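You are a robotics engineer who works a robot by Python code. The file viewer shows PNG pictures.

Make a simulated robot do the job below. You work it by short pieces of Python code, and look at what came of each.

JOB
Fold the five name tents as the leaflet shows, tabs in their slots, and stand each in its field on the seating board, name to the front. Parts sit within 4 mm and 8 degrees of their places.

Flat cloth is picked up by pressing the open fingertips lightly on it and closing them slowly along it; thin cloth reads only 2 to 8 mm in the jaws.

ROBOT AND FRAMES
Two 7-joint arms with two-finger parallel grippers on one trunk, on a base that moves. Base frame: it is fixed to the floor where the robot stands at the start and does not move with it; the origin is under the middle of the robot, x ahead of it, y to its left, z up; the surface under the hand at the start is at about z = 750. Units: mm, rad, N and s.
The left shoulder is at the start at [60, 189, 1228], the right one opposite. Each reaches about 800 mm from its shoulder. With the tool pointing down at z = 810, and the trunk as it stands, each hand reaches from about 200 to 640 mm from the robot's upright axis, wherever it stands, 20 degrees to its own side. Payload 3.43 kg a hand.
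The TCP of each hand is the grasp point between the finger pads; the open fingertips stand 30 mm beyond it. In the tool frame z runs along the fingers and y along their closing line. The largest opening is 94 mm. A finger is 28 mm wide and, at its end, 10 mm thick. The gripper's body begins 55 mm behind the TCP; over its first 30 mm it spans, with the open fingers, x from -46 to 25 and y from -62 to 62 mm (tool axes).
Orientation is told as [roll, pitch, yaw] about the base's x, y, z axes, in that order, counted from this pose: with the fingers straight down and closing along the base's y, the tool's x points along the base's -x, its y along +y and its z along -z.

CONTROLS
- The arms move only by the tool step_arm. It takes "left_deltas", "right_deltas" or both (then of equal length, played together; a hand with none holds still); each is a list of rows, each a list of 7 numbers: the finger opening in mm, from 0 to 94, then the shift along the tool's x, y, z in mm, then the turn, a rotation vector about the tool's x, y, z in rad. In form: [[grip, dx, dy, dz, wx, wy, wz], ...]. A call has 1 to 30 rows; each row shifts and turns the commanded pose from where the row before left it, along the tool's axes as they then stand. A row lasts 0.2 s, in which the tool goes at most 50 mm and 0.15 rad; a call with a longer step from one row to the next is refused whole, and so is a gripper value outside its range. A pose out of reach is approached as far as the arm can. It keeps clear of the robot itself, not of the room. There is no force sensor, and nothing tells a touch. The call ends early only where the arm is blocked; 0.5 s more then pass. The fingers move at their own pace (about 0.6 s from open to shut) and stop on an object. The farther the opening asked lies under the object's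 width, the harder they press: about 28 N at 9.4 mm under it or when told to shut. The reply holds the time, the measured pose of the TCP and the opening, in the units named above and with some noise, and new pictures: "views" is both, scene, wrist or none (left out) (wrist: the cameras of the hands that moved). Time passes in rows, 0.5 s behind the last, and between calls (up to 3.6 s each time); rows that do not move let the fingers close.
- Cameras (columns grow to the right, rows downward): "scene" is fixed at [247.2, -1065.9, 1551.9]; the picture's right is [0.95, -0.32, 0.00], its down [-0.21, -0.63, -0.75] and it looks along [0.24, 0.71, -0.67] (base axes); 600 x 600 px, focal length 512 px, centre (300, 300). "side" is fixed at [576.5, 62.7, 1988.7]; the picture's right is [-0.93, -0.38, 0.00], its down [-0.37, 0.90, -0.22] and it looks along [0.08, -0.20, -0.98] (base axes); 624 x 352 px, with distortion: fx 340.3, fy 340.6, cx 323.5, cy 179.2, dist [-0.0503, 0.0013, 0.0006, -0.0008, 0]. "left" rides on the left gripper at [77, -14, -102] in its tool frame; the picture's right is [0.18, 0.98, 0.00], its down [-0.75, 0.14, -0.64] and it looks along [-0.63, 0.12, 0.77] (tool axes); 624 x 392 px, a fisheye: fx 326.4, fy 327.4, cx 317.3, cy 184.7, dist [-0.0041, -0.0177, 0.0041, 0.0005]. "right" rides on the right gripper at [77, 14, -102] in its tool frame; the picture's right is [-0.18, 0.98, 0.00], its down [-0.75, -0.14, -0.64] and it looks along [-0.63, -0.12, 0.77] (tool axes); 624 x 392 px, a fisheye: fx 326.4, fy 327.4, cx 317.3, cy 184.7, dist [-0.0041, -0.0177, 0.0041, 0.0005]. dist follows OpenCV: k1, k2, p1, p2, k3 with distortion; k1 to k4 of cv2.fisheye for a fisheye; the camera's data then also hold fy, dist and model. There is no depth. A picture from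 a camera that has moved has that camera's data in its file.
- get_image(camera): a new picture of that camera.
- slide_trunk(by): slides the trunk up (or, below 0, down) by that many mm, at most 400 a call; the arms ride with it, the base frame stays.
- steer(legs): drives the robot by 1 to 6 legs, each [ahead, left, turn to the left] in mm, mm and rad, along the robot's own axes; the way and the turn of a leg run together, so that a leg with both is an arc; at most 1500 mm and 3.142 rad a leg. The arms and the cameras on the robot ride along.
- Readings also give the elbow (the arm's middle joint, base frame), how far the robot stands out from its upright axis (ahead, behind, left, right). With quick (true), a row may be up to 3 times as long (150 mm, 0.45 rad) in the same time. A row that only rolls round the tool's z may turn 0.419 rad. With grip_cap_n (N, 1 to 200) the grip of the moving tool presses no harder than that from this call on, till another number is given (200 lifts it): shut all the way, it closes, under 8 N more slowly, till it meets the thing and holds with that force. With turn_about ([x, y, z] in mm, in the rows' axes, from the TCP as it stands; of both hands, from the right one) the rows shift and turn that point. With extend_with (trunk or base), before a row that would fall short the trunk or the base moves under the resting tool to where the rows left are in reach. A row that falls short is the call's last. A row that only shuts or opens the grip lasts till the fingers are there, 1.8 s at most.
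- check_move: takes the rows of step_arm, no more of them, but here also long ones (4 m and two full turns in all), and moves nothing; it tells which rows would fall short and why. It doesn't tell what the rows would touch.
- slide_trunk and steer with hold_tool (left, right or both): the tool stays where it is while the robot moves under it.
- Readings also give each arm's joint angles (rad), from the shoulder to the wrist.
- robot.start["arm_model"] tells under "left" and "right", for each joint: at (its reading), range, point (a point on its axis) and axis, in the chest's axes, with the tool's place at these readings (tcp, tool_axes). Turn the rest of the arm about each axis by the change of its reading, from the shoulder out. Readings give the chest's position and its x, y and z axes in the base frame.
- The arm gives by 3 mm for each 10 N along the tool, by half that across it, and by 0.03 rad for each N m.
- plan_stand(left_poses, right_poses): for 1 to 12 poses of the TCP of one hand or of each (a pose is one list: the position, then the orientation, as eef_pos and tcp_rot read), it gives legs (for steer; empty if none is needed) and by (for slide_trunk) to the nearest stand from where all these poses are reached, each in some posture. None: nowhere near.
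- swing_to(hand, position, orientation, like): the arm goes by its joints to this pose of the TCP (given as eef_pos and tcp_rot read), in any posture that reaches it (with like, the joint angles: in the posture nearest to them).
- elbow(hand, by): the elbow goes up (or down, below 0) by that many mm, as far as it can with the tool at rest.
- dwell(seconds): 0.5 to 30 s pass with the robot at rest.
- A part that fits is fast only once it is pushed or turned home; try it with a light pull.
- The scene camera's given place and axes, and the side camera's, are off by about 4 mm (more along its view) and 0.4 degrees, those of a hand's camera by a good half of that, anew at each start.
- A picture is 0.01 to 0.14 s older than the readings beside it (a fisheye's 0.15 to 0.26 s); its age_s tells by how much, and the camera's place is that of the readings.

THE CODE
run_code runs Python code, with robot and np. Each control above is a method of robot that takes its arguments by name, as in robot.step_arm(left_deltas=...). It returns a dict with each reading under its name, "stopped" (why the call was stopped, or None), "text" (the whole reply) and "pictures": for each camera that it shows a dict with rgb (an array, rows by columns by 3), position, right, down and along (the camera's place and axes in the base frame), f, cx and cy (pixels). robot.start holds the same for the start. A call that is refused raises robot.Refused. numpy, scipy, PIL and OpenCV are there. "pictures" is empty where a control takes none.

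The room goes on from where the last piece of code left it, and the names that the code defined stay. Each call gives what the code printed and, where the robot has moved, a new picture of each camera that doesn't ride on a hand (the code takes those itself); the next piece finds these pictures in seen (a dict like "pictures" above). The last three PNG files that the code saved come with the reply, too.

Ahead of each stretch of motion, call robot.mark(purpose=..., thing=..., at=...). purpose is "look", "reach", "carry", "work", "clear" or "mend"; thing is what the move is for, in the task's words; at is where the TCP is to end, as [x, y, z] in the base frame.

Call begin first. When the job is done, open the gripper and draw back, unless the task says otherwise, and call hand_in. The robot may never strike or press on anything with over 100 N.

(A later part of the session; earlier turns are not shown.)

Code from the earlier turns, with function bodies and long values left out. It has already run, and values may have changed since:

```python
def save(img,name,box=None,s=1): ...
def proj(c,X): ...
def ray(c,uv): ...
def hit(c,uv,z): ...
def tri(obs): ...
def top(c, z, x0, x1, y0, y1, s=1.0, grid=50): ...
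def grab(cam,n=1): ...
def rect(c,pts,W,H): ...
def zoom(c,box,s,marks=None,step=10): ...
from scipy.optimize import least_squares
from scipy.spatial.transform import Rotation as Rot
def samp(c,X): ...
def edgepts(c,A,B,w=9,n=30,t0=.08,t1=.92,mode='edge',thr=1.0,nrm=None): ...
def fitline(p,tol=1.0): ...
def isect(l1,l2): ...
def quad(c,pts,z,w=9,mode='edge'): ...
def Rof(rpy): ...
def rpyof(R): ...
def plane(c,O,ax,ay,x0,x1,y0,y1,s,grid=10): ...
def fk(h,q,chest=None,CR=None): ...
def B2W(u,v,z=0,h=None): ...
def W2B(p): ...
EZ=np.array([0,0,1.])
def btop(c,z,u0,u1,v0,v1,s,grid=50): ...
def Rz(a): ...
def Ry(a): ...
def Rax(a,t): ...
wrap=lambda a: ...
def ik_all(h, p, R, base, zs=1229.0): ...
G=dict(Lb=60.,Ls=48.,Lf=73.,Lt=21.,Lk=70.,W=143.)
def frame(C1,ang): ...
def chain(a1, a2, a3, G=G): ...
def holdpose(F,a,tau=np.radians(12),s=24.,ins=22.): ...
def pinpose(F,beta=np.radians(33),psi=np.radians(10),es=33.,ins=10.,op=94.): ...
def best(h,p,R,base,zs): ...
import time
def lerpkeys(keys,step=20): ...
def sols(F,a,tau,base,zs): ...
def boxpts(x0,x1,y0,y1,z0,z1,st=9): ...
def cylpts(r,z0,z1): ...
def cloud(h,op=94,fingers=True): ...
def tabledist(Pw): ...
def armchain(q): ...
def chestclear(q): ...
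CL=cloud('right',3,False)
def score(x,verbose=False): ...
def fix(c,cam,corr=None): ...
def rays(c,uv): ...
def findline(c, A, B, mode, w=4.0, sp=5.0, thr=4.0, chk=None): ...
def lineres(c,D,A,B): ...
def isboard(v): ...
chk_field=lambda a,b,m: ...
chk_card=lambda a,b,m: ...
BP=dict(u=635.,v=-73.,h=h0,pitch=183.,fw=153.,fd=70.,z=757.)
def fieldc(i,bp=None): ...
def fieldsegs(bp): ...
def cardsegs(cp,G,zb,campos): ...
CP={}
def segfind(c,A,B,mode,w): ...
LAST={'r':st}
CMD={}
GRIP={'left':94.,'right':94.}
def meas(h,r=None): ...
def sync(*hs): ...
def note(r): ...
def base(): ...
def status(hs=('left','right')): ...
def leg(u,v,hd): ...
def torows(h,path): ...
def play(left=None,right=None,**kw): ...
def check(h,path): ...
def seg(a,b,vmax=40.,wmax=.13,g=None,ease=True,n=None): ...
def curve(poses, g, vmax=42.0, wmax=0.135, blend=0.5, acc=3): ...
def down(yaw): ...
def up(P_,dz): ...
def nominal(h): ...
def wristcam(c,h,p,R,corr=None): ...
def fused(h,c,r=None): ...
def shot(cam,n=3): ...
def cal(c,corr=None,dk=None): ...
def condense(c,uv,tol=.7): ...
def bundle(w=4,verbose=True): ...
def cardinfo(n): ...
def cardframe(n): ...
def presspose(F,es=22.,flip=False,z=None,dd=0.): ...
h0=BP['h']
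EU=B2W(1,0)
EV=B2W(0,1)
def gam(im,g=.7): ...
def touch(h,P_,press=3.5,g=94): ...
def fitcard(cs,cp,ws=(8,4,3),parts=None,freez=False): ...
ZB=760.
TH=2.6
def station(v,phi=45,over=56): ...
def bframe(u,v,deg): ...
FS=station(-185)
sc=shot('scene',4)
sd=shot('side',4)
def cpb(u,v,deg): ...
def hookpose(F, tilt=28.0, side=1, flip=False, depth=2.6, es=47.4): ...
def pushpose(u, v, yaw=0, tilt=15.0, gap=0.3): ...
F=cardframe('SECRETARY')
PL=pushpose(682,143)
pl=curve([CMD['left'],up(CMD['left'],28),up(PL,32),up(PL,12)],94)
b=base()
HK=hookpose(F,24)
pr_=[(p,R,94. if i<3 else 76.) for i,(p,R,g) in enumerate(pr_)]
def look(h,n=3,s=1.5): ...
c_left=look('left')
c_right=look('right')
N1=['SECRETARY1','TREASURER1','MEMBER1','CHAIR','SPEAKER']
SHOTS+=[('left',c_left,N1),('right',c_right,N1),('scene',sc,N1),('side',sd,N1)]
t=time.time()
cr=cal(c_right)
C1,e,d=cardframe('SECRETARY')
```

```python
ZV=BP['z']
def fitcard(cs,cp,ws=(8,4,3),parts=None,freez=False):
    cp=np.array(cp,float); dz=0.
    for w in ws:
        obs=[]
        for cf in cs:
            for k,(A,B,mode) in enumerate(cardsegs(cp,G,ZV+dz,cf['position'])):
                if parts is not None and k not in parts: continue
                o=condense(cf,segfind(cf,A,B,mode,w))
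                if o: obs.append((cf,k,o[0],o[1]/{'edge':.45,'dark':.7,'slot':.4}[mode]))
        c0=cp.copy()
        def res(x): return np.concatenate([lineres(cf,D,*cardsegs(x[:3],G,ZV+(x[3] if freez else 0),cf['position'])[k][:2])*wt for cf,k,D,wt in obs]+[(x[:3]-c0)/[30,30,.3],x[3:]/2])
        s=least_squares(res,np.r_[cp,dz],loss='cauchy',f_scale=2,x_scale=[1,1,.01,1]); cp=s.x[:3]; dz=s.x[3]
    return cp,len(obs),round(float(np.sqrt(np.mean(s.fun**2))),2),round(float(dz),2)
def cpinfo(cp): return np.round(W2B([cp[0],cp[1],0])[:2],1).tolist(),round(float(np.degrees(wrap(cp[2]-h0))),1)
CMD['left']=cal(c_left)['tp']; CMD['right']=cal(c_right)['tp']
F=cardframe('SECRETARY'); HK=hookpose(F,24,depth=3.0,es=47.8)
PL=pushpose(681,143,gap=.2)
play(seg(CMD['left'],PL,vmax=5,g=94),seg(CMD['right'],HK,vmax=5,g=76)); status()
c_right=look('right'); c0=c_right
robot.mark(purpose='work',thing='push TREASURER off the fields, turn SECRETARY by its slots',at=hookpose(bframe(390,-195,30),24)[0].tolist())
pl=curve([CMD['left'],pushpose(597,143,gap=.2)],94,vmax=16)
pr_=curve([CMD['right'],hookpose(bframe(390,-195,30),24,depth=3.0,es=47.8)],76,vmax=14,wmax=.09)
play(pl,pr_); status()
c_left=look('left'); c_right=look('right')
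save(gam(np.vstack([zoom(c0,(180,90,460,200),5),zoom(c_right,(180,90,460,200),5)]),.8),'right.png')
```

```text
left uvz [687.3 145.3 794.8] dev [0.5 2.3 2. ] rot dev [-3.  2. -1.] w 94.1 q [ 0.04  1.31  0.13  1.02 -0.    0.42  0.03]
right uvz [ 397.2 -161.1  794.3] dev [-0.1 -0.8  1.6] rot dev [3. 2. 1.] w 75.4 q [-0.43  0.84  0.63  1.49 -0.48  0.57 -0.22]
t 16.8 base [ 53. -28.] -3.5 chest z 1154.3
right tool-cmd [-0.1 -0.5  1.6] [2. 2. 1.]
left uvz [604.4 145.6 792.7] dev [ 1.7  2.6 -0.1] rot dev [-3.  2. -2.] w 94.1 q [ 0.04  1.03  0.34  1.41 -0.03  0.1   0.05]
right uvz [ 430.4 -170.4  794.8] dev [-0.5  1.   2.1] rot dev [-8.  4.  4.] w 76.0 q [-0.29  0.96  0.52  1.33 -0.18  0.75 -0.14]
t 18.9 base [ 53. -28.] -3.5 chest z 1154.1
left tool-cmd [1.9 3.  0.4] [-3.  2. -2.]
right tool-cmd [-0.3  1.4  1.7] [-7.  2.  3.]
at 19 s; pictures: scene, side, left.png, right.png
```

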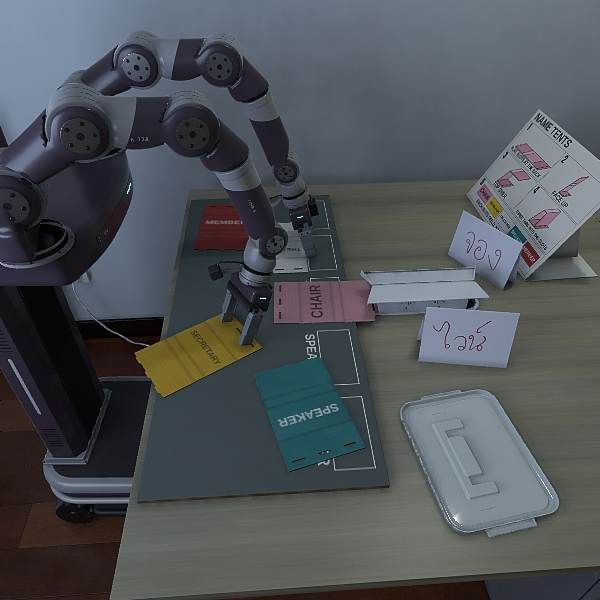

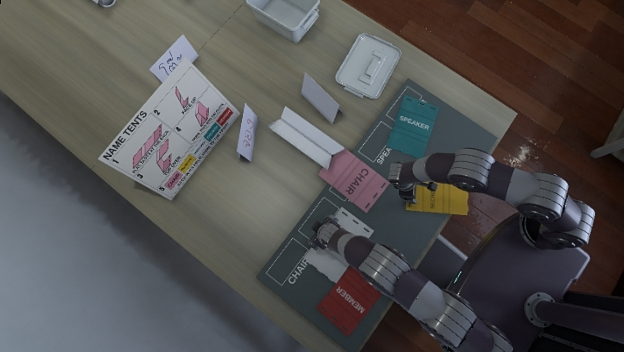

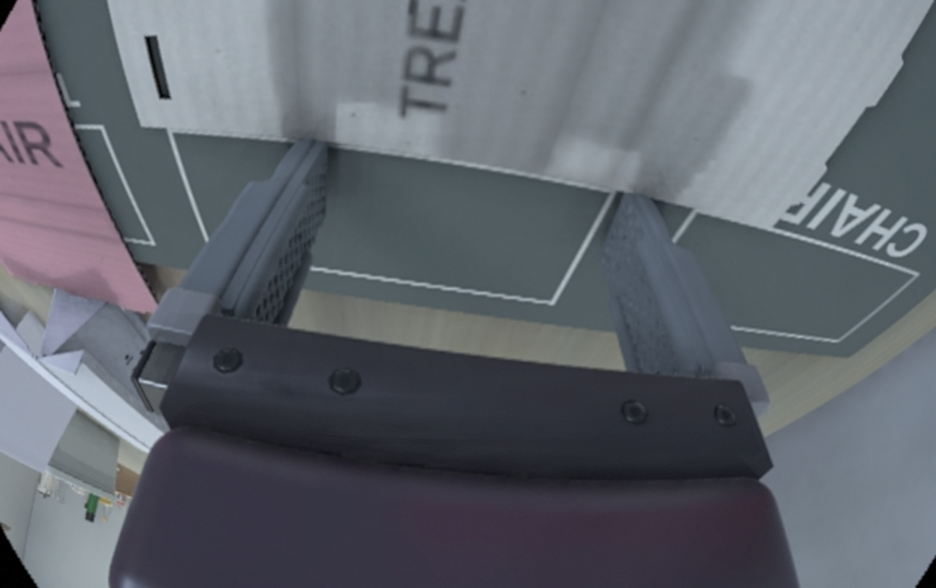

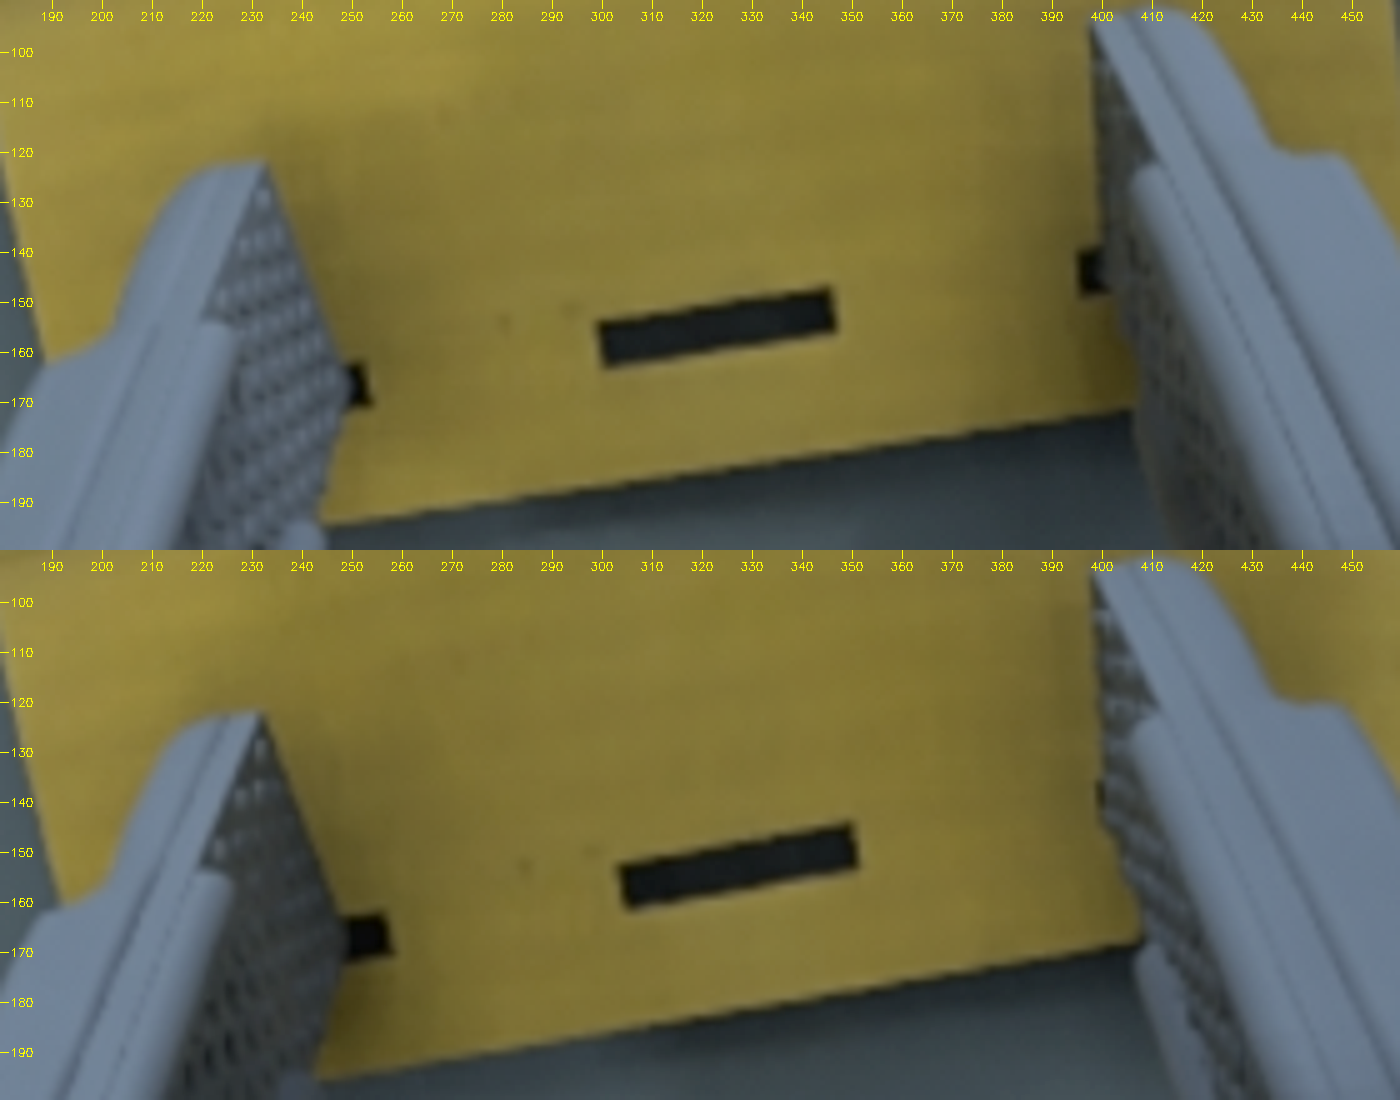

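```python
hk=lambda f:hookpose(f,24,depth=3.0,es=47.8)
pr_=curve([CMD['right'],hk(bframe(400,-188,0)),hk(bframe(375,-185,-32)),hk(FS)],76,vmax=16,wmax=.1)
a=pushpose(591,143,gap=.2)
pl=seg(CMD['left'],a,n=2,g=94)+curve([a,(a[0]+5*EU+15*EZ,a[1]),(B2W(520,20,900),down(-40))],94)
print(check('right',pr_),check('left',pl))
robot.mark(purpose='work',thing='turn SECRETARY so that its tab end overhangs, slots at the back',at=hk(FS)[0].tolist())
play(pl,pr_); status()
c_left=look('left'); c_right=look('right')
out=fitcard([cal(c_right)],cpb(339,-185,-45),freez=True); print(cpinfo(out[0]),out[1:])
sc=shot('scene'); out=fitcard([cal(sc)],cpb(339,-185,-45)); print(cpinfo(out[0]),out[1:])
```

```text
every row is in reach every row is in reach
left uvz [518.9  24.4 899.9] dev [-1.1  4.4 -0.1] rot dev [-1.  2. -3.] w 94.1 q [-0.26  0.73  0.28  1.64  0.    0.49 -0.38]
right uvz [ 374.4 -218.   795.3] dev [2.2 0.4 2.6] rot dev [-13.   0.  10.] w 75.9 q [0.1  0.78 0.69 1.56 0.48 0.5  0.15]
t 22.5 base [ 53. -28.] -3.5 chest z 1153.2
left tool-cmd [-0.6  4.2 -0.4] [-0.  2. -3.]
right tool-cmd [ 2.7 -0.   2.5] [-12.   1.   9.]
([341.8, -189.4], -39.2) (4, 0.24, -0.69)
([342.0, -189.2], -39.2) (10, 0.45, 0.0)
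at 22 s; pictures: scene, side, left.png, right.png
```

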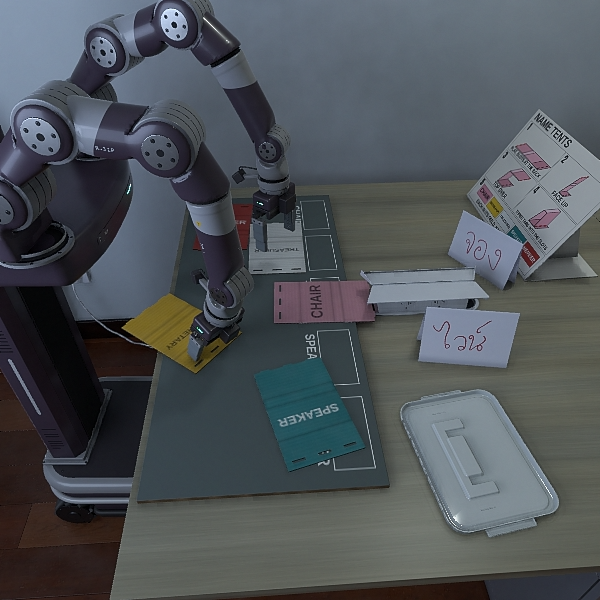

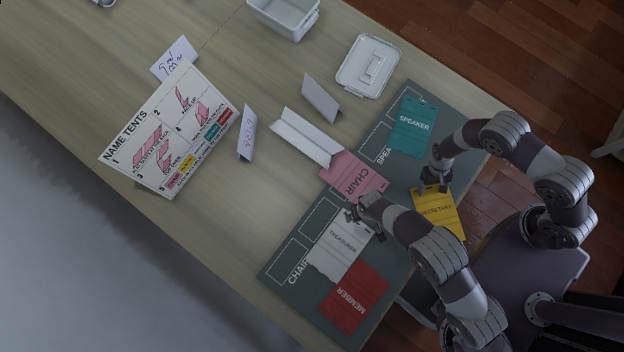

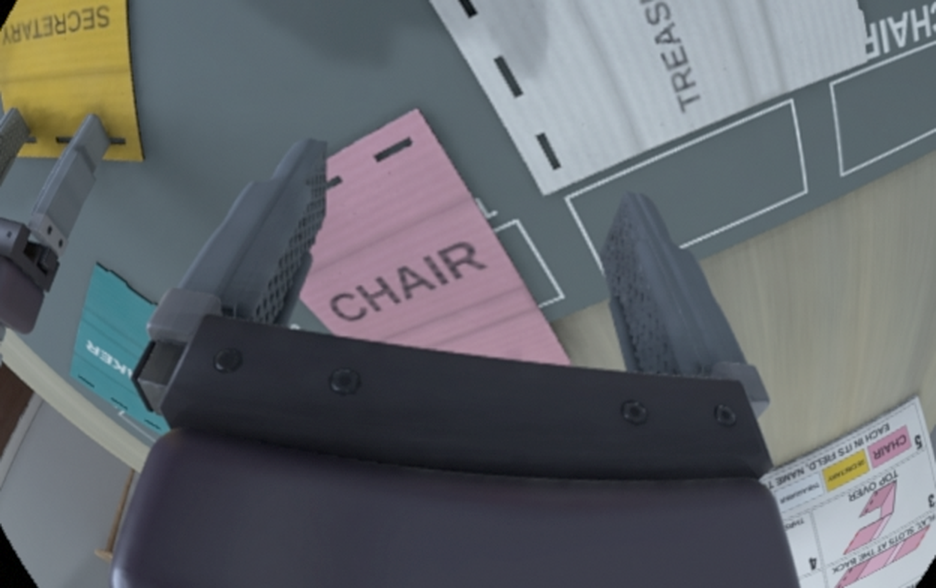

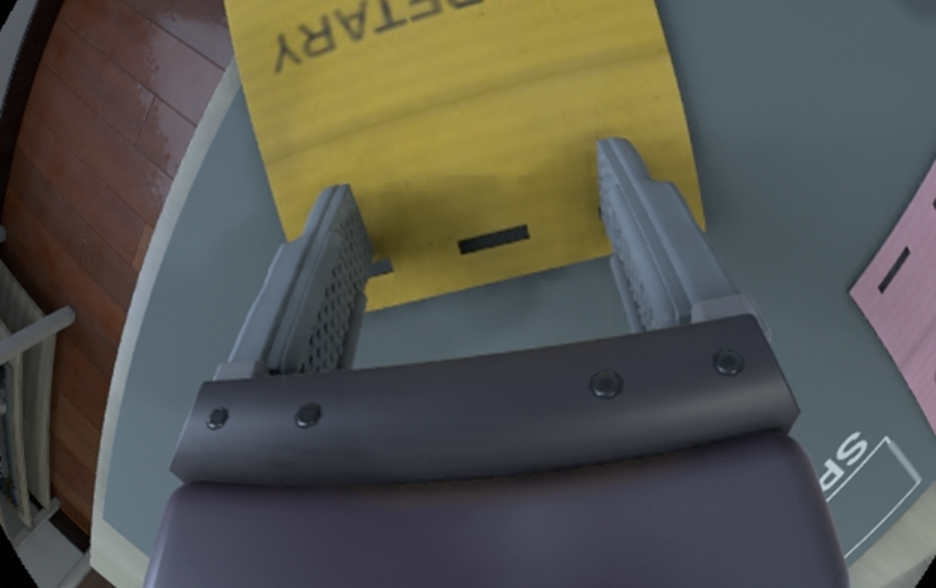

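```python
def tabledist(Pw):
    b=W2B(Pw); out=[]
    for ue,zt,zb in ((258,754,700),(272,ZB,745)):
        du=np.maximum(ue-b[:,0],0); dz=np.maximum(np.maximum(b[:,2]-zt,zb-b[:,2]),0); out.append(np.hypot(du,dz).min())
    return min(out)
KEY=[(0,0,0),(25,25,15),(70,28,15),(110,28,15),(110,70,15),(110,60,60),(110,70,90)]
for f in (bframe(342,-189.3,-39.2),bframe(344,-189,-45),bframe(339,-189,-45)):
  for tau in (10,12):
    ps=[holdpose(f,a,np.radians(tau)) for a in lerpkeys(KEY,10)]
    dd=[tabledist(CL@R.T+p) for p,R in ps]
    print(np.round(W2B(f[0])),tau,np.round(dd[:6]),np.round(dd[-1]),'COM inside',np.round(W2B(f[0]-52*f[1])[0]-272),np.round(W2B(ps[0][0])))
    for a in (KEY[0],KEY[-1]):
        o=sols(f,a,tau,base(),1153); print('   ',len(o),np.round(o[0],2),np.round(o[-1],2))
```

```text
[ 342. -189.  761.] 10 [ 8.  9. 10. 13. 17. 23.] 16.0 COM inside 30.0 [ 202. -178.  761.]
    14 [ 1.5   1.3   1.6   0.45 -2.61 -1.39 -1.68  0.06] [ 1.5   1.91  0.14  1.75 -2.52 -1.01 -1.94  0.35]
    9 [ 1.08  1.03  1.12  1.17 -1.99 -1.32  2.98  0.02] [ 1.08  1.82 -0.43  2.17 -1.92 -1.23  2.74  0.02]
[ 342. -189.  761.] 12 [ 2.  3.  4.  7. 12. 19.] 19.0 COM inside 30.0 [ 203. -178.  761.]
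    16 [ 1.45  1.3   1.64  0.38 -2.6  -1.42 -1.66  0.02] [ 1.45  2.18 -0.39  2.02 -2.5  -1.01 -1.95  0.06]
    8 [ 1.07  0.99  1.13  1.2  -1.98 -1.29  2.98  0.02] [ 1.07  1.53  0.09  1.94 -1.9  -1.2   2.74  0.26]
[ 344. -189.  761.] 10 [18. 18. 19. 22. 27. 32.] 16.0 COM inside 35.0 [ 206. -163.  761.]
    14 [ 1.62  1.32  1.63  0.48 -2.63 -1.33 -1.71  0.03] [ 1.62  1.92  0.21  1.75 -2.51 -0.94 -1.98  0.35]
    10 [ 1.14  0.93  1.34  1.05 -1.95 -1.33  2.98  0.02] [ 1.14  1.53  0.19  1.92 -1.86 -1.22  2.67  0.33]
[ 344. -189.  761.] 12 [12. 13. 14. 17. 21. 27.] 19.0 COM inside 35.0 [ 207. -164.  761.]
    14 [ 1.56  1.32  1.6   0.5  -2.6  -1.33 -1.71  0.06] [ 1.56  1.97  0.09  1.81 -2.48 -0.95 -1.99  0.38]
    10 [ 1.13  0.89  1.35  1.08 -1.94 -1.29  2.98  0.03] [ 1.13  1.48  0.24  1.91 -1.84 -1.2   2.66  0.34]
[ 339. -189.  761.] 10 [23. 23. 24. 27. 32. 37.] 16.0 COM inside 30.0 [ 201. -163.  761.]
    14 [ 1.67  1.32  1.62  0.48 -2.67 -1.32 -1.7   0.04] [ 1.67  1.93  0.19  1.75 -2.56 -0.93 -1.95  0.3 ]
    10 [ 1.16  0.92  1.35  1.04 -1.97 -1.32  2.98  0.02] [ 1.16  1.5   0.24  1.89 -1.88 -1.21  2.67  0.33]
[ 339. -189.  761.] 12 [17. 18. 19. 22. 26. 32.] 19.0 COM inside 30.0 [ 202. -164.  761.]
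    14 [ 1.6   1.32  1.6   0.51 -2.64 -1.32 -1.7   0.06] [ 1.6   1.98  0.08  1.82 -2.53 -0.94 -1.97  0.33]
    12 [ 1.16  0.88  1.37  1.07 -1.96 -1.29  2.98  0.03] [ 1.16  1.78 -0.34  2.23 -1.85 -1.18  2.63  0.12]
at 22 s; pictures: none, as the robot has not moved
```

```python
CP['SECRETARY']=cpb(342,-189.3,-39.2); F=cardframe('SECRETARY')
def fingerpts(sign,op):
    a,b=sorted((sign*op/2,sign*(op/2+10))); A=boxpts(-14,14,a,b,2,30,2)
    a,b=sorted((sign*(op/2-0),sign*(op/2+14.5))); return np.vstack([A,boxpts(-14.5,14.5,a,b,-50,2,2)])
def segd(P2,a,b):
    t=np.clip((P2-a)@(b-a)/((b-a)@(b-a)),0,1); return np.linalg.norm(P2-a-t[:,None]*(b-a),axis=1)
def paneldist(F,Pw,a,which=(0,1,2)):
    C1,e,d=F; Q_=Pw-C1; P2=np.c_[Q_@e,Q_[:,2]]; out=np.maximum(np.abs(Q_@d)-G['W']/2,0)
    c2,c3,k,_=chain(*a); S=[(np.zeros(2),c2),(c2,c3),(c3,c3+k*(G['Lk']+3))]
    return [round(float(np.hypot(np.maximum(segd(P2,*S[i])-TH/2,0),out).min()),1) for i in which]
for beta,psi,es,ins in ((33,12,33,10),(30,12,33,10),(30,10,32,9),(33,5,31,9),(30,5,31,9),(30,18,34,9)):
    p,R=pinpose(F,np.radians(beta),np.radians(psi),es,ins); f1=fingerpts(1,94)@R.T+p; f2=fingerpts(-1,94)@R.T+p
    print(beta,psi,es,ins,paneldist(F,f1,(110,70,90)),min(min(paneldist(F,f2,a)) for a in lerpkeys(KEY,5)),np.round(tabledist(cloud('left',94,False)@R.T+p)),np.round(best('left',p,R,base(),1153),2))
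for s,ins in ((24,22),(26,22),(28,24),(30,24)):
    p,R=holdpose(F,(110,70,90),np.radians(11),s,ins)
    print(s,ins,[paneldist(F,fingerpts(-1,op)@R.T+p,(110,70,90),(0,1)) for op in (2.6,10)],np.round(tabledist(CL@R.T+p)))
def swingsim(h,q1,n=11):
    r=LAST['r']; q0=np.array(r[h+'_joint angles']); out=[]
    for t in np.linspace(0,1,n):
        p,R,_=fk(h,q0+t*(np.array(q1[:7])-q0),np.array(r['chest position']),np.array(r['chest axes']).T); Pw=cloud(h,GRIP[h])@R.T+p
        out.append(np.r_[W2B(p),Pw[:,2].min(),tabledist(Pw)])
    return np.round(out)
HP=holdpose(F,(0,0,0),np.radians(11),26,22); pre=(HP[0]-50*HP[1][:,2]+EZ*90,HP[1])
o=ik_all('right',*pre,base(),1153); o=o[o[:,5]<0]; q=o[o[:,7].argmax()]; print(np.round(q,2)); print(swingsim('right',q))
PP=pinpose(F,np.radians(31),np.radians(10),32,9); q=best('left',*up(PP,70),base(),1153); print(np.round(q,2)); print(swingsim('left',q))
```

```text
33 12 33 10 [3.6, 22.1, 5.2] 20.6 21.0 [-0.34  1.2   0.81  0.57 -1.96 -1.13 -2.52  0.48]
30 12 33 10 [4.2, 24.5, 5.5] 21.0 17.0 [-0.32  1.25  0.78  0.55 -1.94 -1.18 -2.53  0.47]
30 10 32 9 [4.1, 25.1, 6.9] 19.7 17.0 [-0.32  1.28  0.71  0.6  -1.96 -1.2  -2.54  0.46]
33 5 31 9 [3.7, 23.2, 9.0] 16.4 21.0 [-0.35  1.31  0.62  0.62 -2.05 -1.2  -2.51  0.49]
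30 5 31 9 [4.4, 25.4, 9.1] 16.9 17.0 [-0.34  1.37  0.57  0.61 -2.03 -1.25 -2.52  0.48]
30 18 34 9 [4.0, 24.5, 3.2] 25.2 17.0 [-0.3   1.15  0.94  0.53 -1.86 -1.13 -2.55  0.45]
24 22 [[6.6, 4.1], [3.7, 4.1]] 18.0
26 22 [[7.3, 5.8], [4.2, 5.8]] 16.0
28 24 [[7.5, 7.2], [4.0, 7.2]] 14.0
30 24 [[8.1, 9.1], [4.7, 9.1]] 12.0
[ 1.62  1.63  0.06  2.08 -2.68 -0.99 -1.83  0.18]
[[ 373. -218.  796.  762.    2.]
 [ 353. -290.  771.  738.    0.]
 [ 333. -345.  750.  715.    0.]
 [ 315. -380.  731.  694.    0.]
 [ 297. -393.  715.  679.    0.]
 [ 280. -386.  706.  671.    0.]
 [ 265. -363.  708.  670.    0.]
 [ 249. -328.  725.  677.    0.]
 [ 231. -289.  757.  701.    0.]
 [ 207. -252.  801.  744.   30.]
 [ 175. -219.  851.  789.   71.]]
[-0.33  0.95  0.94  0.62 -2.   -1.21 -2.47  0.53]
[[ 517.   26.  900.  870.  110.]
 [ 566.   20.  890.  850.   90.]
 [ 608.    1.  887.  837.   77.]
 [ 639.  -29.  888.  832.   72.]
 [ 654.  -65.  890.  830.   70.]
 [ 652. -104.  892.  830.   70.]
 [ 634. -139.  891.  833.   73.]
 [ 601. -167.  887.  835.   75.]
 [ 558. -182.  880.  836.   76.]
 [ 509. -184.  870.  834.   74.]
 [ 458. -169.  859.  832.   72.]]
at 22 s; pictures: none, as the robot has not moved
```

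```python
def qnear(h,P_,q0,w=None):
    o=ik_all(h,*P_,base(),LAST['r']['chest position'][2]); o=o[o[:,7]>.1] if (o[:,7]>.1).any() else o
    return o[np.linalg.norm(o[:,:7]-np.array(q0[:7]),axis=1).argmin()]
def swingsim(h,q1,q0=None,n=11):
    r=LAST['r']; q0=np.array(r[h+'_joint angles'] if q0 is None else q0[:7]); out=[]
    for t in np.linspace(0,1,n):
        p,R,_=fk(h,q0+t*(np.array(q1[:7])-q0),np.array(r['chest position']),np.array(r['chest axes']).T); Pw=cloud(h,GRIP[h])@R.T+p
        out.append(np.r_[W2B(p),Pw[:,2].min(),tabledist(Pw)])
    return np.round(out)
QH=[1.55,1.9,.15,1.85,-2.5,-1.0,-1.95]
for (u,v,z,ze,back) in ((330,-270,930,850,50),(290,-300,930,830,50),(250,-330,900,800,50),(230,-330,880,790,50)):
    S=(B2W(u,v,z),down(-20)); q0=qnear('right',S,LAST['r']['right_joint angles'])
    pre=(HP[0]-back*HP[1][:,2]+EZ*(ze-761),HP[1]); q=qnear('right',pre,QH); s=swingsim('right',q,q0)
    print((u,v,z,ze),np.round(q0,2),np.round(q,2)); print(s.T)
```

```text
(330, -270, 930, 850) [0.15 0.08 0.74 2.15 0.   0.17 0.14 0.4 ] [ 1.62  1.64  0.05  2.08 -2.68 -0.99 -1.83  0.18]
[[ 328.  334.  334.  327.  315.  298.  278.  256.  231.  205.  175.]
 [-269. -311. -343. -362. -368. -361. -343. -317. -285. -252. -219.]
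 [ 929.  907.  883.  858.  834.  815.  803.  802.  811.  828.  850.]
 [ 899.  876.  851.  826.  800.  776.  759.  750.  754.  772.  788.]
 [ 139.  116.   91.   66.   40.   18.   10.   19.   32.   44.   70.]]
(290, -300, 930, 830) [ 0.34  0.03  0.76  2.25  0.    0.1  -0.05  0.32] [ 1.62  1.61  0.22  1.91 -2.69 -1.02 -1.82  0.17]
[[ 288.  297.  302.  302.  297.  288.  274.  255.  233.  206.  175.]
 [-299. -334. -359. -373. -376. -367. -347. -320. -288. -254. -219.]
 [ 929.  908.  885.  859.  836.  816.  803.  799.  803.  815.  830.]
 [ 899.  877.  853.  826.  800.  775.  756.  746.  747.  759.  768.]
 [ 139.  117.   93.   66.   41.   21.    9.   17.   27.   35.   53.]]
(250, -330, 900, 800) [ 0.57  0.13  0.82  2.27 -0.   -0.07 -0.28  0.3 ] [ 1.62  1.69  0.23  1.78 -2.7  -1.06 -1.8   0.16]
[[ 248.  261.  272.  279.  282.  279.  271.  256.  235.  208.  175.]
 [-329. -355. -372. -379. -377. -366. -346. -319. -288. -254. -219.]
 [ 899.  880.  858.  835.  815.  799.  789.  785.  786.  792.  800.]
 [ 869.  848.  826.  801.  777.  756.  739.  730.  730.  737.  738.]
 [ 109.   90.   66.   44.   24.    5.    5.   11.   20.   26.   34.]]
(230, -330, 880, 790) [ 0.64  0.16  0.9   2.25 -0.   -0.17 -0.35  0.32] [ 1.62  1.78  0.12  1.8  -2.7  -1.06 -1.8   0.16]
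[[ 228.  245.  260.  271.  277.  277.  270.  257.  236.  208.  175.]
 [-329. -350. -364. -369. -367. -356. -338. -313. -285. -253. -219.]
 [ 879.  862.  842.  823.  806.  793.  784.  781.  782.  786.  790.]
 [ 849.  830.  809.  789.  768.  749.  735.  727.  726.  730.  728.]
 [  91.   73.   50.   31.   16.    2.    4.    8.   18.   24.   32.]]
at 22 s; pictures: none, as the robot has not moved
```

```python
def swing(h,P_,like):
    q=qnear(h,P_,like); s=swingsim(h,q); print(h,'swing clearance',s[:,4].min(),np.round(q,2))
    assert s[:,4].min()>22
    r=note(robot.swing_to(hand=h,position=[float(x) for x in P_[0]],orientation=[float(x) for x in rpyof(P_[1])],like=[float(x) for x in q[:7]]))
    CMD[h]=(np.array(P_[0]),P_[1]); return r
TAU=np.radians(11); SG=27.; INS=22.
HP=holdpose(F,(0,0,0),TAU,SG,INS); PP=pinpose(F,np.radians(31),np.radians(7),32,9.5)
robot.mark(purpose='reach',thing='back panel of SECRETARY, at its side edge',at=HP[0].tolist())
S=(B2W(300,-290,965),down(-30))
pr_=curve([CMD['right'],up(CMD['right'],35),S],76); n=len(pr_)
pr_=[(p,R,76. if i<2 else max(30.,76-12.*(i-1))) for i,(p,R,g) in enumerate(pr_)]
play(right=pr_)
swing('right',(HP[0]-40*HP[1][:,2]+EZ*115,HP[1]),QH)
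robot.mark(purpose='reach',thing='base panel of SECRETARY, to hold it down',at=PP[0].tolist())
QP=[-.33,1.0,.9,.6,-2.0,-1.2,-2.5]
swing('left',up(PP,60),QP); status()
c_left=look('left'); c_right=look('right')
```

```text
right swing clearance 36.0 [ 1.61  1.49  0.23  2.09 -2.65 -0.97 -1.86  0.21]
left swing clearance 62.0 [-0.34  1.02  0.91  0.55 -2.04 -1.24 -2.45  0.52]
left uvz [ 461.  -172.8  850.7] dev [1.  0.5 0.6] rot dev [-0.  4. -1.] w 94.1 q [-0.33  1.09  0.63  0.85 -2.01 -1.21 -2.54]
right uvz [ 181.4 -211.6  876.5] dev [-0.1 -0.4  0.2] rot dev [ 3. -1.  2.] w 29.9 q [ 1.6   1.42  0.32  2.05 -2.65 -0.98 -1.86]
t 31.6 base [ 53. -28.] -3.5 chest z 1150.7
left tool-cmd [0.7 0.1 0. ] [ 0.  5. -1.]
right tool-cmd [ 0.1 -0.7 -0.5] [ 3. -1.  2.]
at 32 s; pictures: scene, side, left.png, right.png
```

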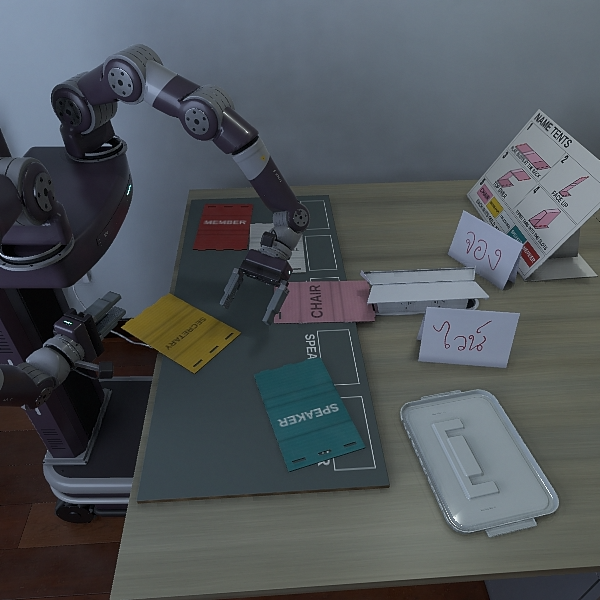

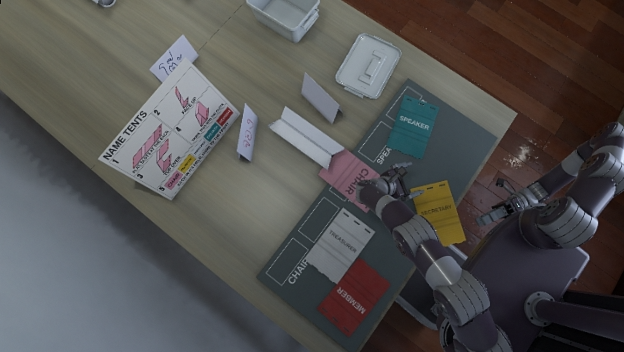

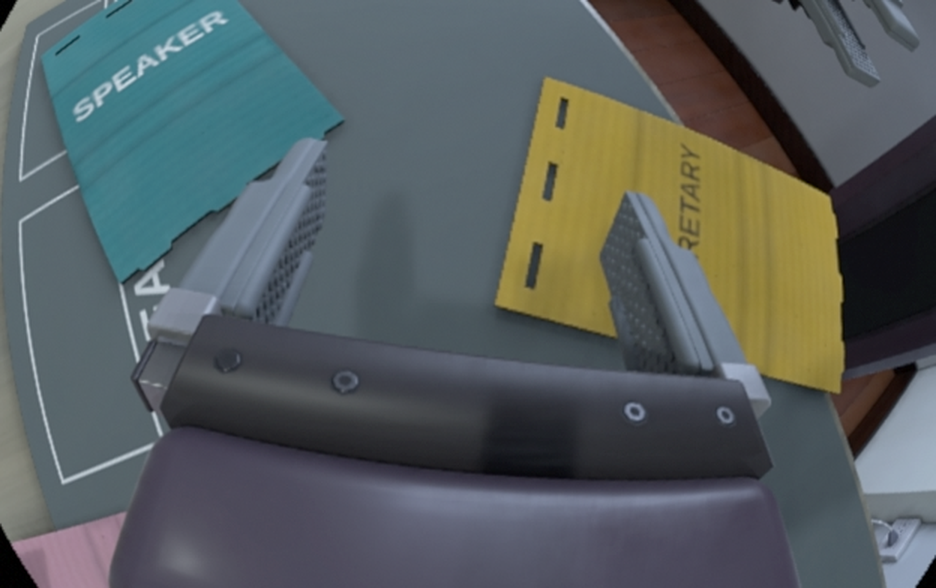

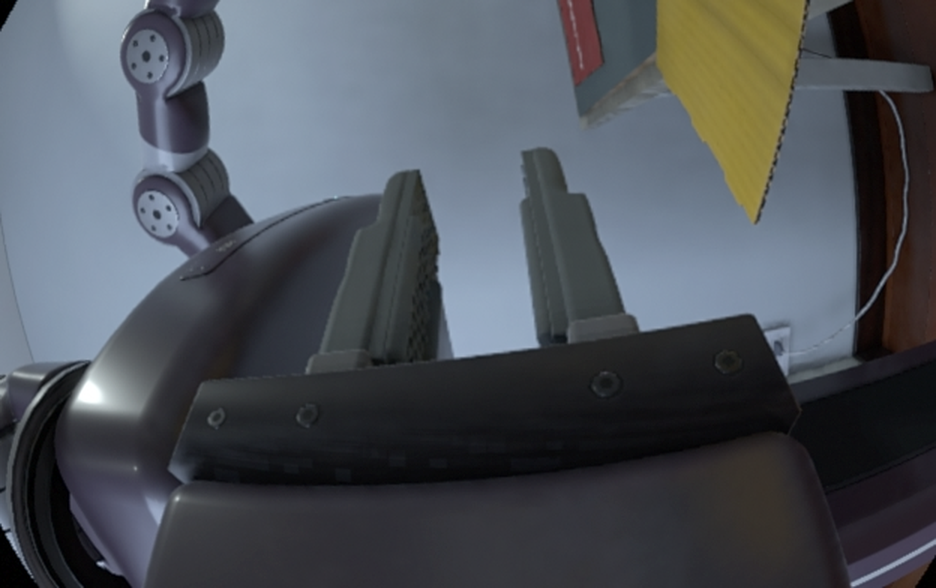

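```python
sc=shot('scene'); sd=shot('side')
for cs in ([c_left],[sc],[sd]):
    out=fitcard([cal(c) for c in cs],CP['SECRETARY'],freez=len(cs)==1 and cs[0] is c_left); print(cpinfo(out[0]),out[1:])
out=fitcard([cal(c) for c in (c_left,sc,sd)],CP['SECRETARY']); CP['SECRETARY']=out[0]; F=cardframe('SECRETARY')
HP=holdpose(F,(0,0,0),TAU,SG,INS)
back=lambda P_,s:(P_[0]-s*P_[1][:,2],P_[1])
path=[back(HP,40)+(30,),HP+(30,)]+[holdpose(F,a,TAU,SG,INS)+(0,) for a in lerpkeys(KEY,14)[1:]]
print(len(path),check('right',path))
def pinpose(F,beta=31,psi=7,es=32.,ins=9.5,op=94.,roll=1.5):
    C1,e,d=F; beta,psi=np.radians([beta,psi]); t=-d*np.cos(psi)+e*np.sin(psi)
    z=t*np.cos(beta)-EZ*np.sin(beta); x=EZ*np.cos(beta)+t*np.sin(beta); R=np.array([x,np.cross(z,x),z]).T
    R2=Rax(t,np.radians(roll))@R
    if R2[2,1]>0: R2=Rax(t,-np.radians(roll))@R
    cp=C1+es*e+(G['W']/2-ins)*d+EZ*TH/2
    return cp-R2@np.array([-14,op/2+5,30]),R2
PP=pinpose(F); print(check('left',[PP+(94,)]))
cl=cal(c_left); save(gam(plane(cl,F[0]+EZ*(ZV+TH-F[0][2]),F[1],F[2],-180,80,-90,90,5)),'a.png')
```

```text
([340.1, -190.5], -39.8) (7, 0.74, -0.55)
([340.5, -189.4], -39.7) (11, 0.25, 0.0)
([340.5, -190.0], -39.6) (9, 0.27, 0.0)
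24 every row is in reach
every row is in reach
at 32 s; pictures: scene, side, a.png
```

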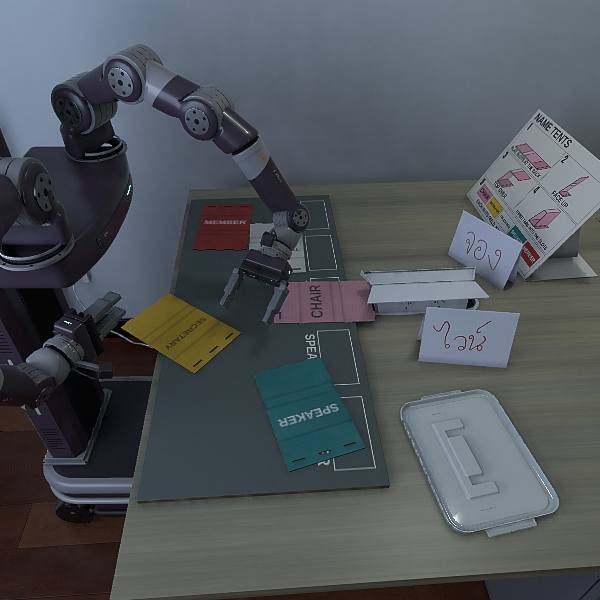

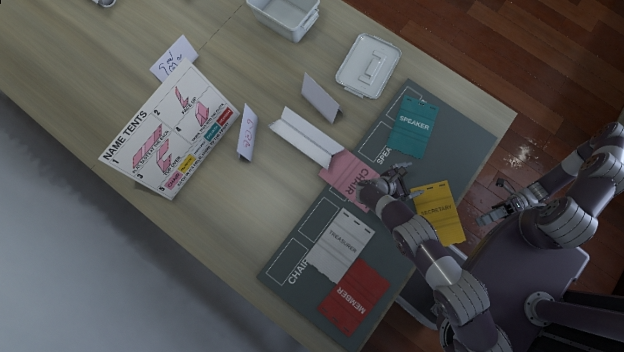

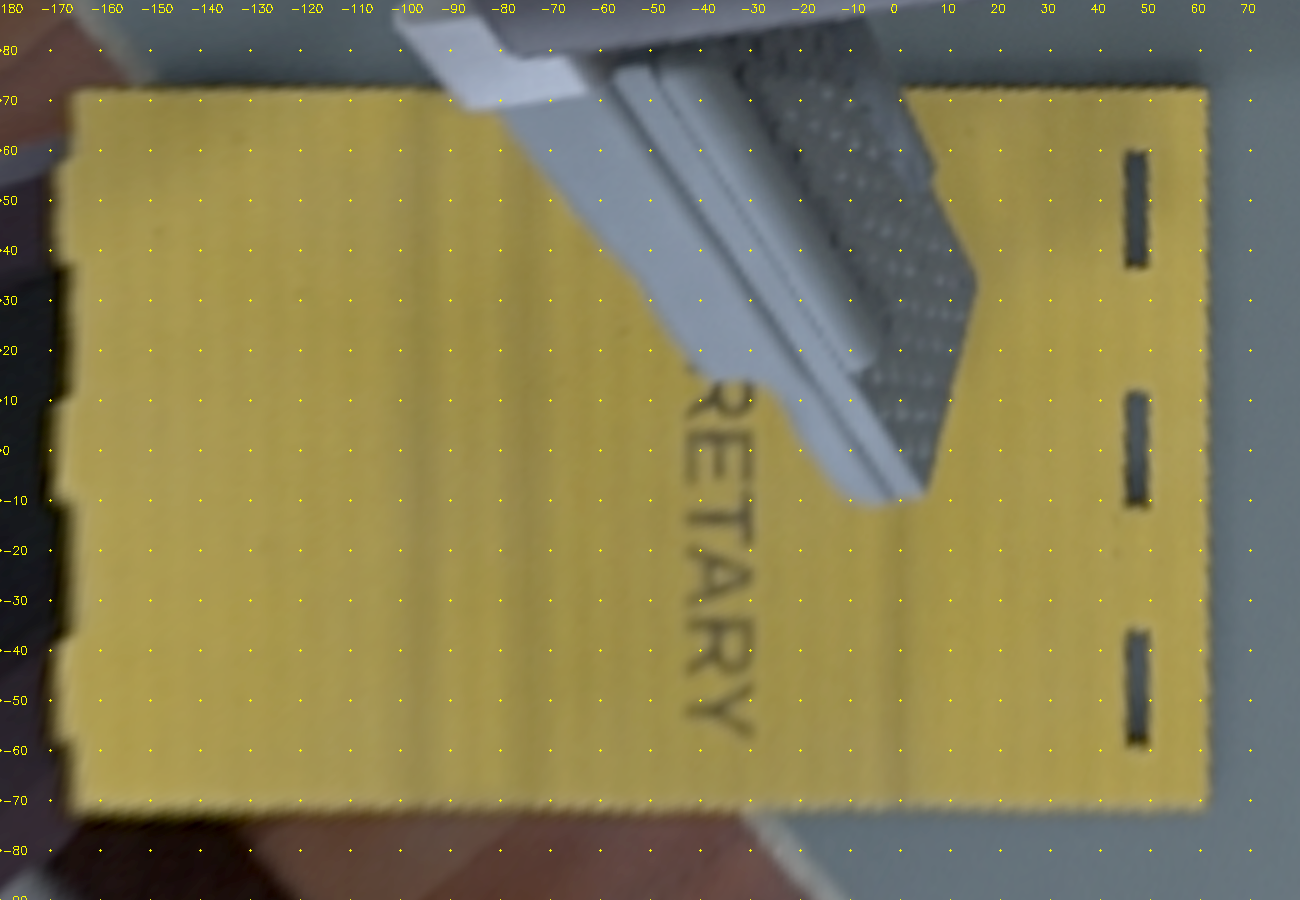

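```python
pl=curve([CMD['left'],up(PP,4)],94,vmax=25)+seg(up(PP,4),up(PP,-3),vmax=2.5,g=94,ease=False)
pr_=curve([CMD['right'],back(HP,40),HP],30,vmax=28,blend=.4)
pr_=[(p,R,g if i<len(pr_)-4 else 16.) for i,(p,R,g) in enumerate(pr_)]
print(np.round([[ (p-HP[0])@HP[1][:,2],(p-HP[0])[2]] for p,R,g in pr_]))
robot.mark(purpose='reach',thing='hold down the base and take the back panel of SECRETARY',at=HP[0].tolist())
play(pl,pr_); status()
c_left=look('left'); c_right=look('right')
out=fitcard([cal(c_left)],CP['SECRETARY'],freez=True); print(cpinfo(out[0]),out[1:],cardinfo('SECRETARY'))
```

```text
[[-40. 107.]
 [-40.  90.]
 [-40.  66.]
 [-40.  41.]
 [-40.  16.]
 [-25.   0.]
 [ -8.   0.]
 [  0.   0.]]
left uvz [ 458.4 -176.6  791.1] dev [ 0.5 -1.5  2.7] rot dev [ 0. 13.  2.] w 94.0 q [-0.34  1.32  0.56  0.7  -2.   -1.2  -2.57]
right uvz [ 198.7 -174.6  760.3] dev [-0.2  1.  -1. ] rot dev [ 1. -3.  4.] w 15.7 q [ 1.5   1.82  0.33  1.65 -2.53 -1.02 -1.93]
t 33.8 base [ 53. -28.] -3.5 chest z 1150.3
left tool-cmd [ 1.  -0.1  2.1] [ 1. 13.  2.]
right tool-cmd [ 0.3  0.9 -0.8] [ 2. -3.  3.]
([337.9, -190.8], -39.7) (9, 1.72, -1.34) (array([ 340.4, -190.2]), np.float64(-39.8))
at 34 s; pictures: scene, side, left.png, right.png
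```

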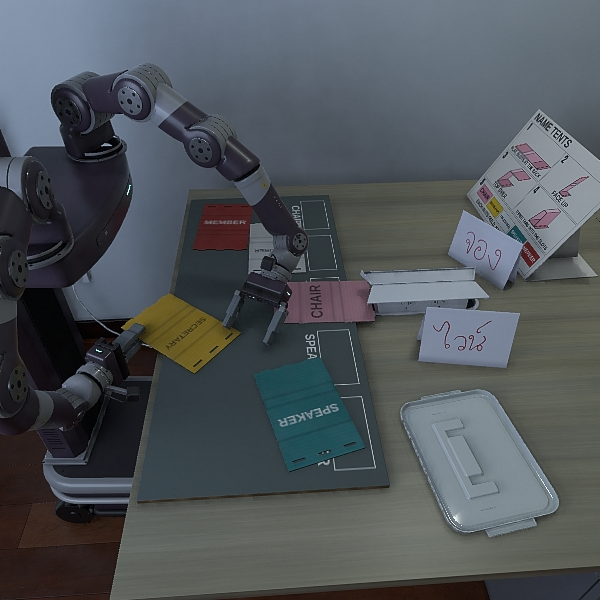

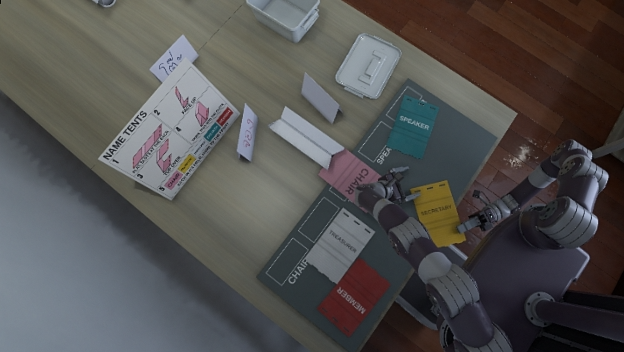

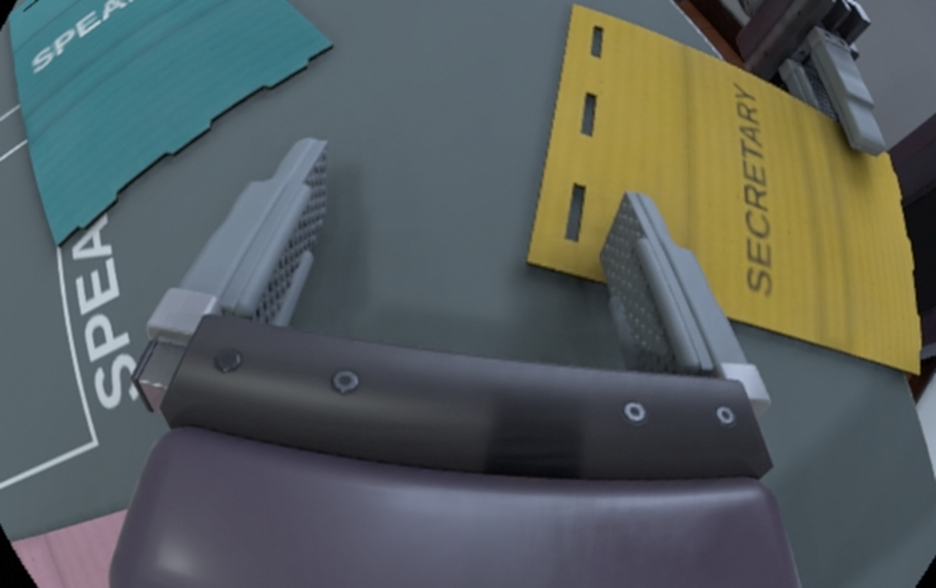

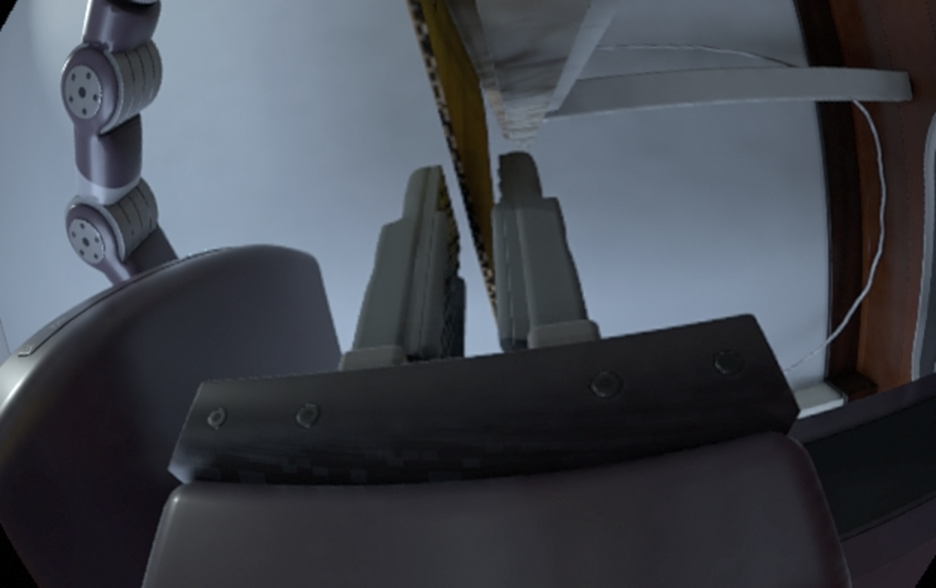

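```python
sc=shot('scene'); sd=shot('side')
for cs in ([sc],[sd]):
    out=fitcard([cal(c) for c in cs],CP['SECRETARY']); print(cpinfo(out[0]),out[1:])
def refine(c,names,w=4,extra=None):
    # correct a hand picture's pose by fields and cards of known pose
    for w_ in (w+2,w-1):
        cf=cal(c); obs=[]
        for n in [None]+list(names):
            for k,(A,B,mode) in enumerate(fieldsegs(BP) if n is None else cardsegs(CP[n],G,ZV,cf['position'])):
                o=condense(c,segfind(cf,A,B,mode,w_))
                if o: obs.append((A,B,o[0],o[1]/{'bright':.3,'edge':.5,'dark':.8,'slot':.4}[mode]))
        def res(k):
            cf=cal(c,dk=k); return np.concatenate([lineres(cf,D,A,B)*wt for A,B,D,wt in obs]+[k/np.r_[.9,.9,.9,.002,.002,.002]])
        s=least_squares(res,c['dk'],loss='cauchy',f_scale=2,x_scale=[1,1,1,.002,.002,.002]); c['dk']=s.x
    print('refine',len(obs),np.round(W2B(s.x[:3]),1),np.round(W2B(s.x[3:])*1000,1),round(float(np.sqrt(np.mean(s.fun**2))),2)); return c
refine(c_left,['SPEAKER','CHAIR'])
out=fitcard([cal(c_left)],CP['SECRETARY'],freez=True); print(cpinfo(out[0]),out[1:])
out=fitcard([cal(c) for c in (c_left,sc,sd)],CP['SECRETARY']); print(cpinfo(out[0]),out[1:]); cpn=out[0]
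Fn=frame([cpn[0],cpn[1],ZB+TH/2],cpn[2]); C1,e,d=Fn
cr=cal(c_right)
a=plane(cr,C1-d*G['W']/2,e,EZ,-175,-55,-20,20,10,5)
cl=cal(c_left); b=plane(cl,C1+EZ*(ZV+TH-C1[2]),e,d,-170,70,-85,85,5)
save(gam(np.vstack([a,b]),.6),'a.png')
```

```text
([340.6, -189.4], -39.9) (11, 0.26, 0.0)
([340.2, -190.3], -39.4) (9, 0.17, 0.0)
refine 11 [0.8 0.7 0.2] [-0.4 -1.6 -0.4] 0.52
([338.8, -190.2], -39.8) (9, 1.68, -1.47)
([340.3, -190.1], -39.7) (29, 1.07, 0.0)
at 34 s; pictures: a.png
```

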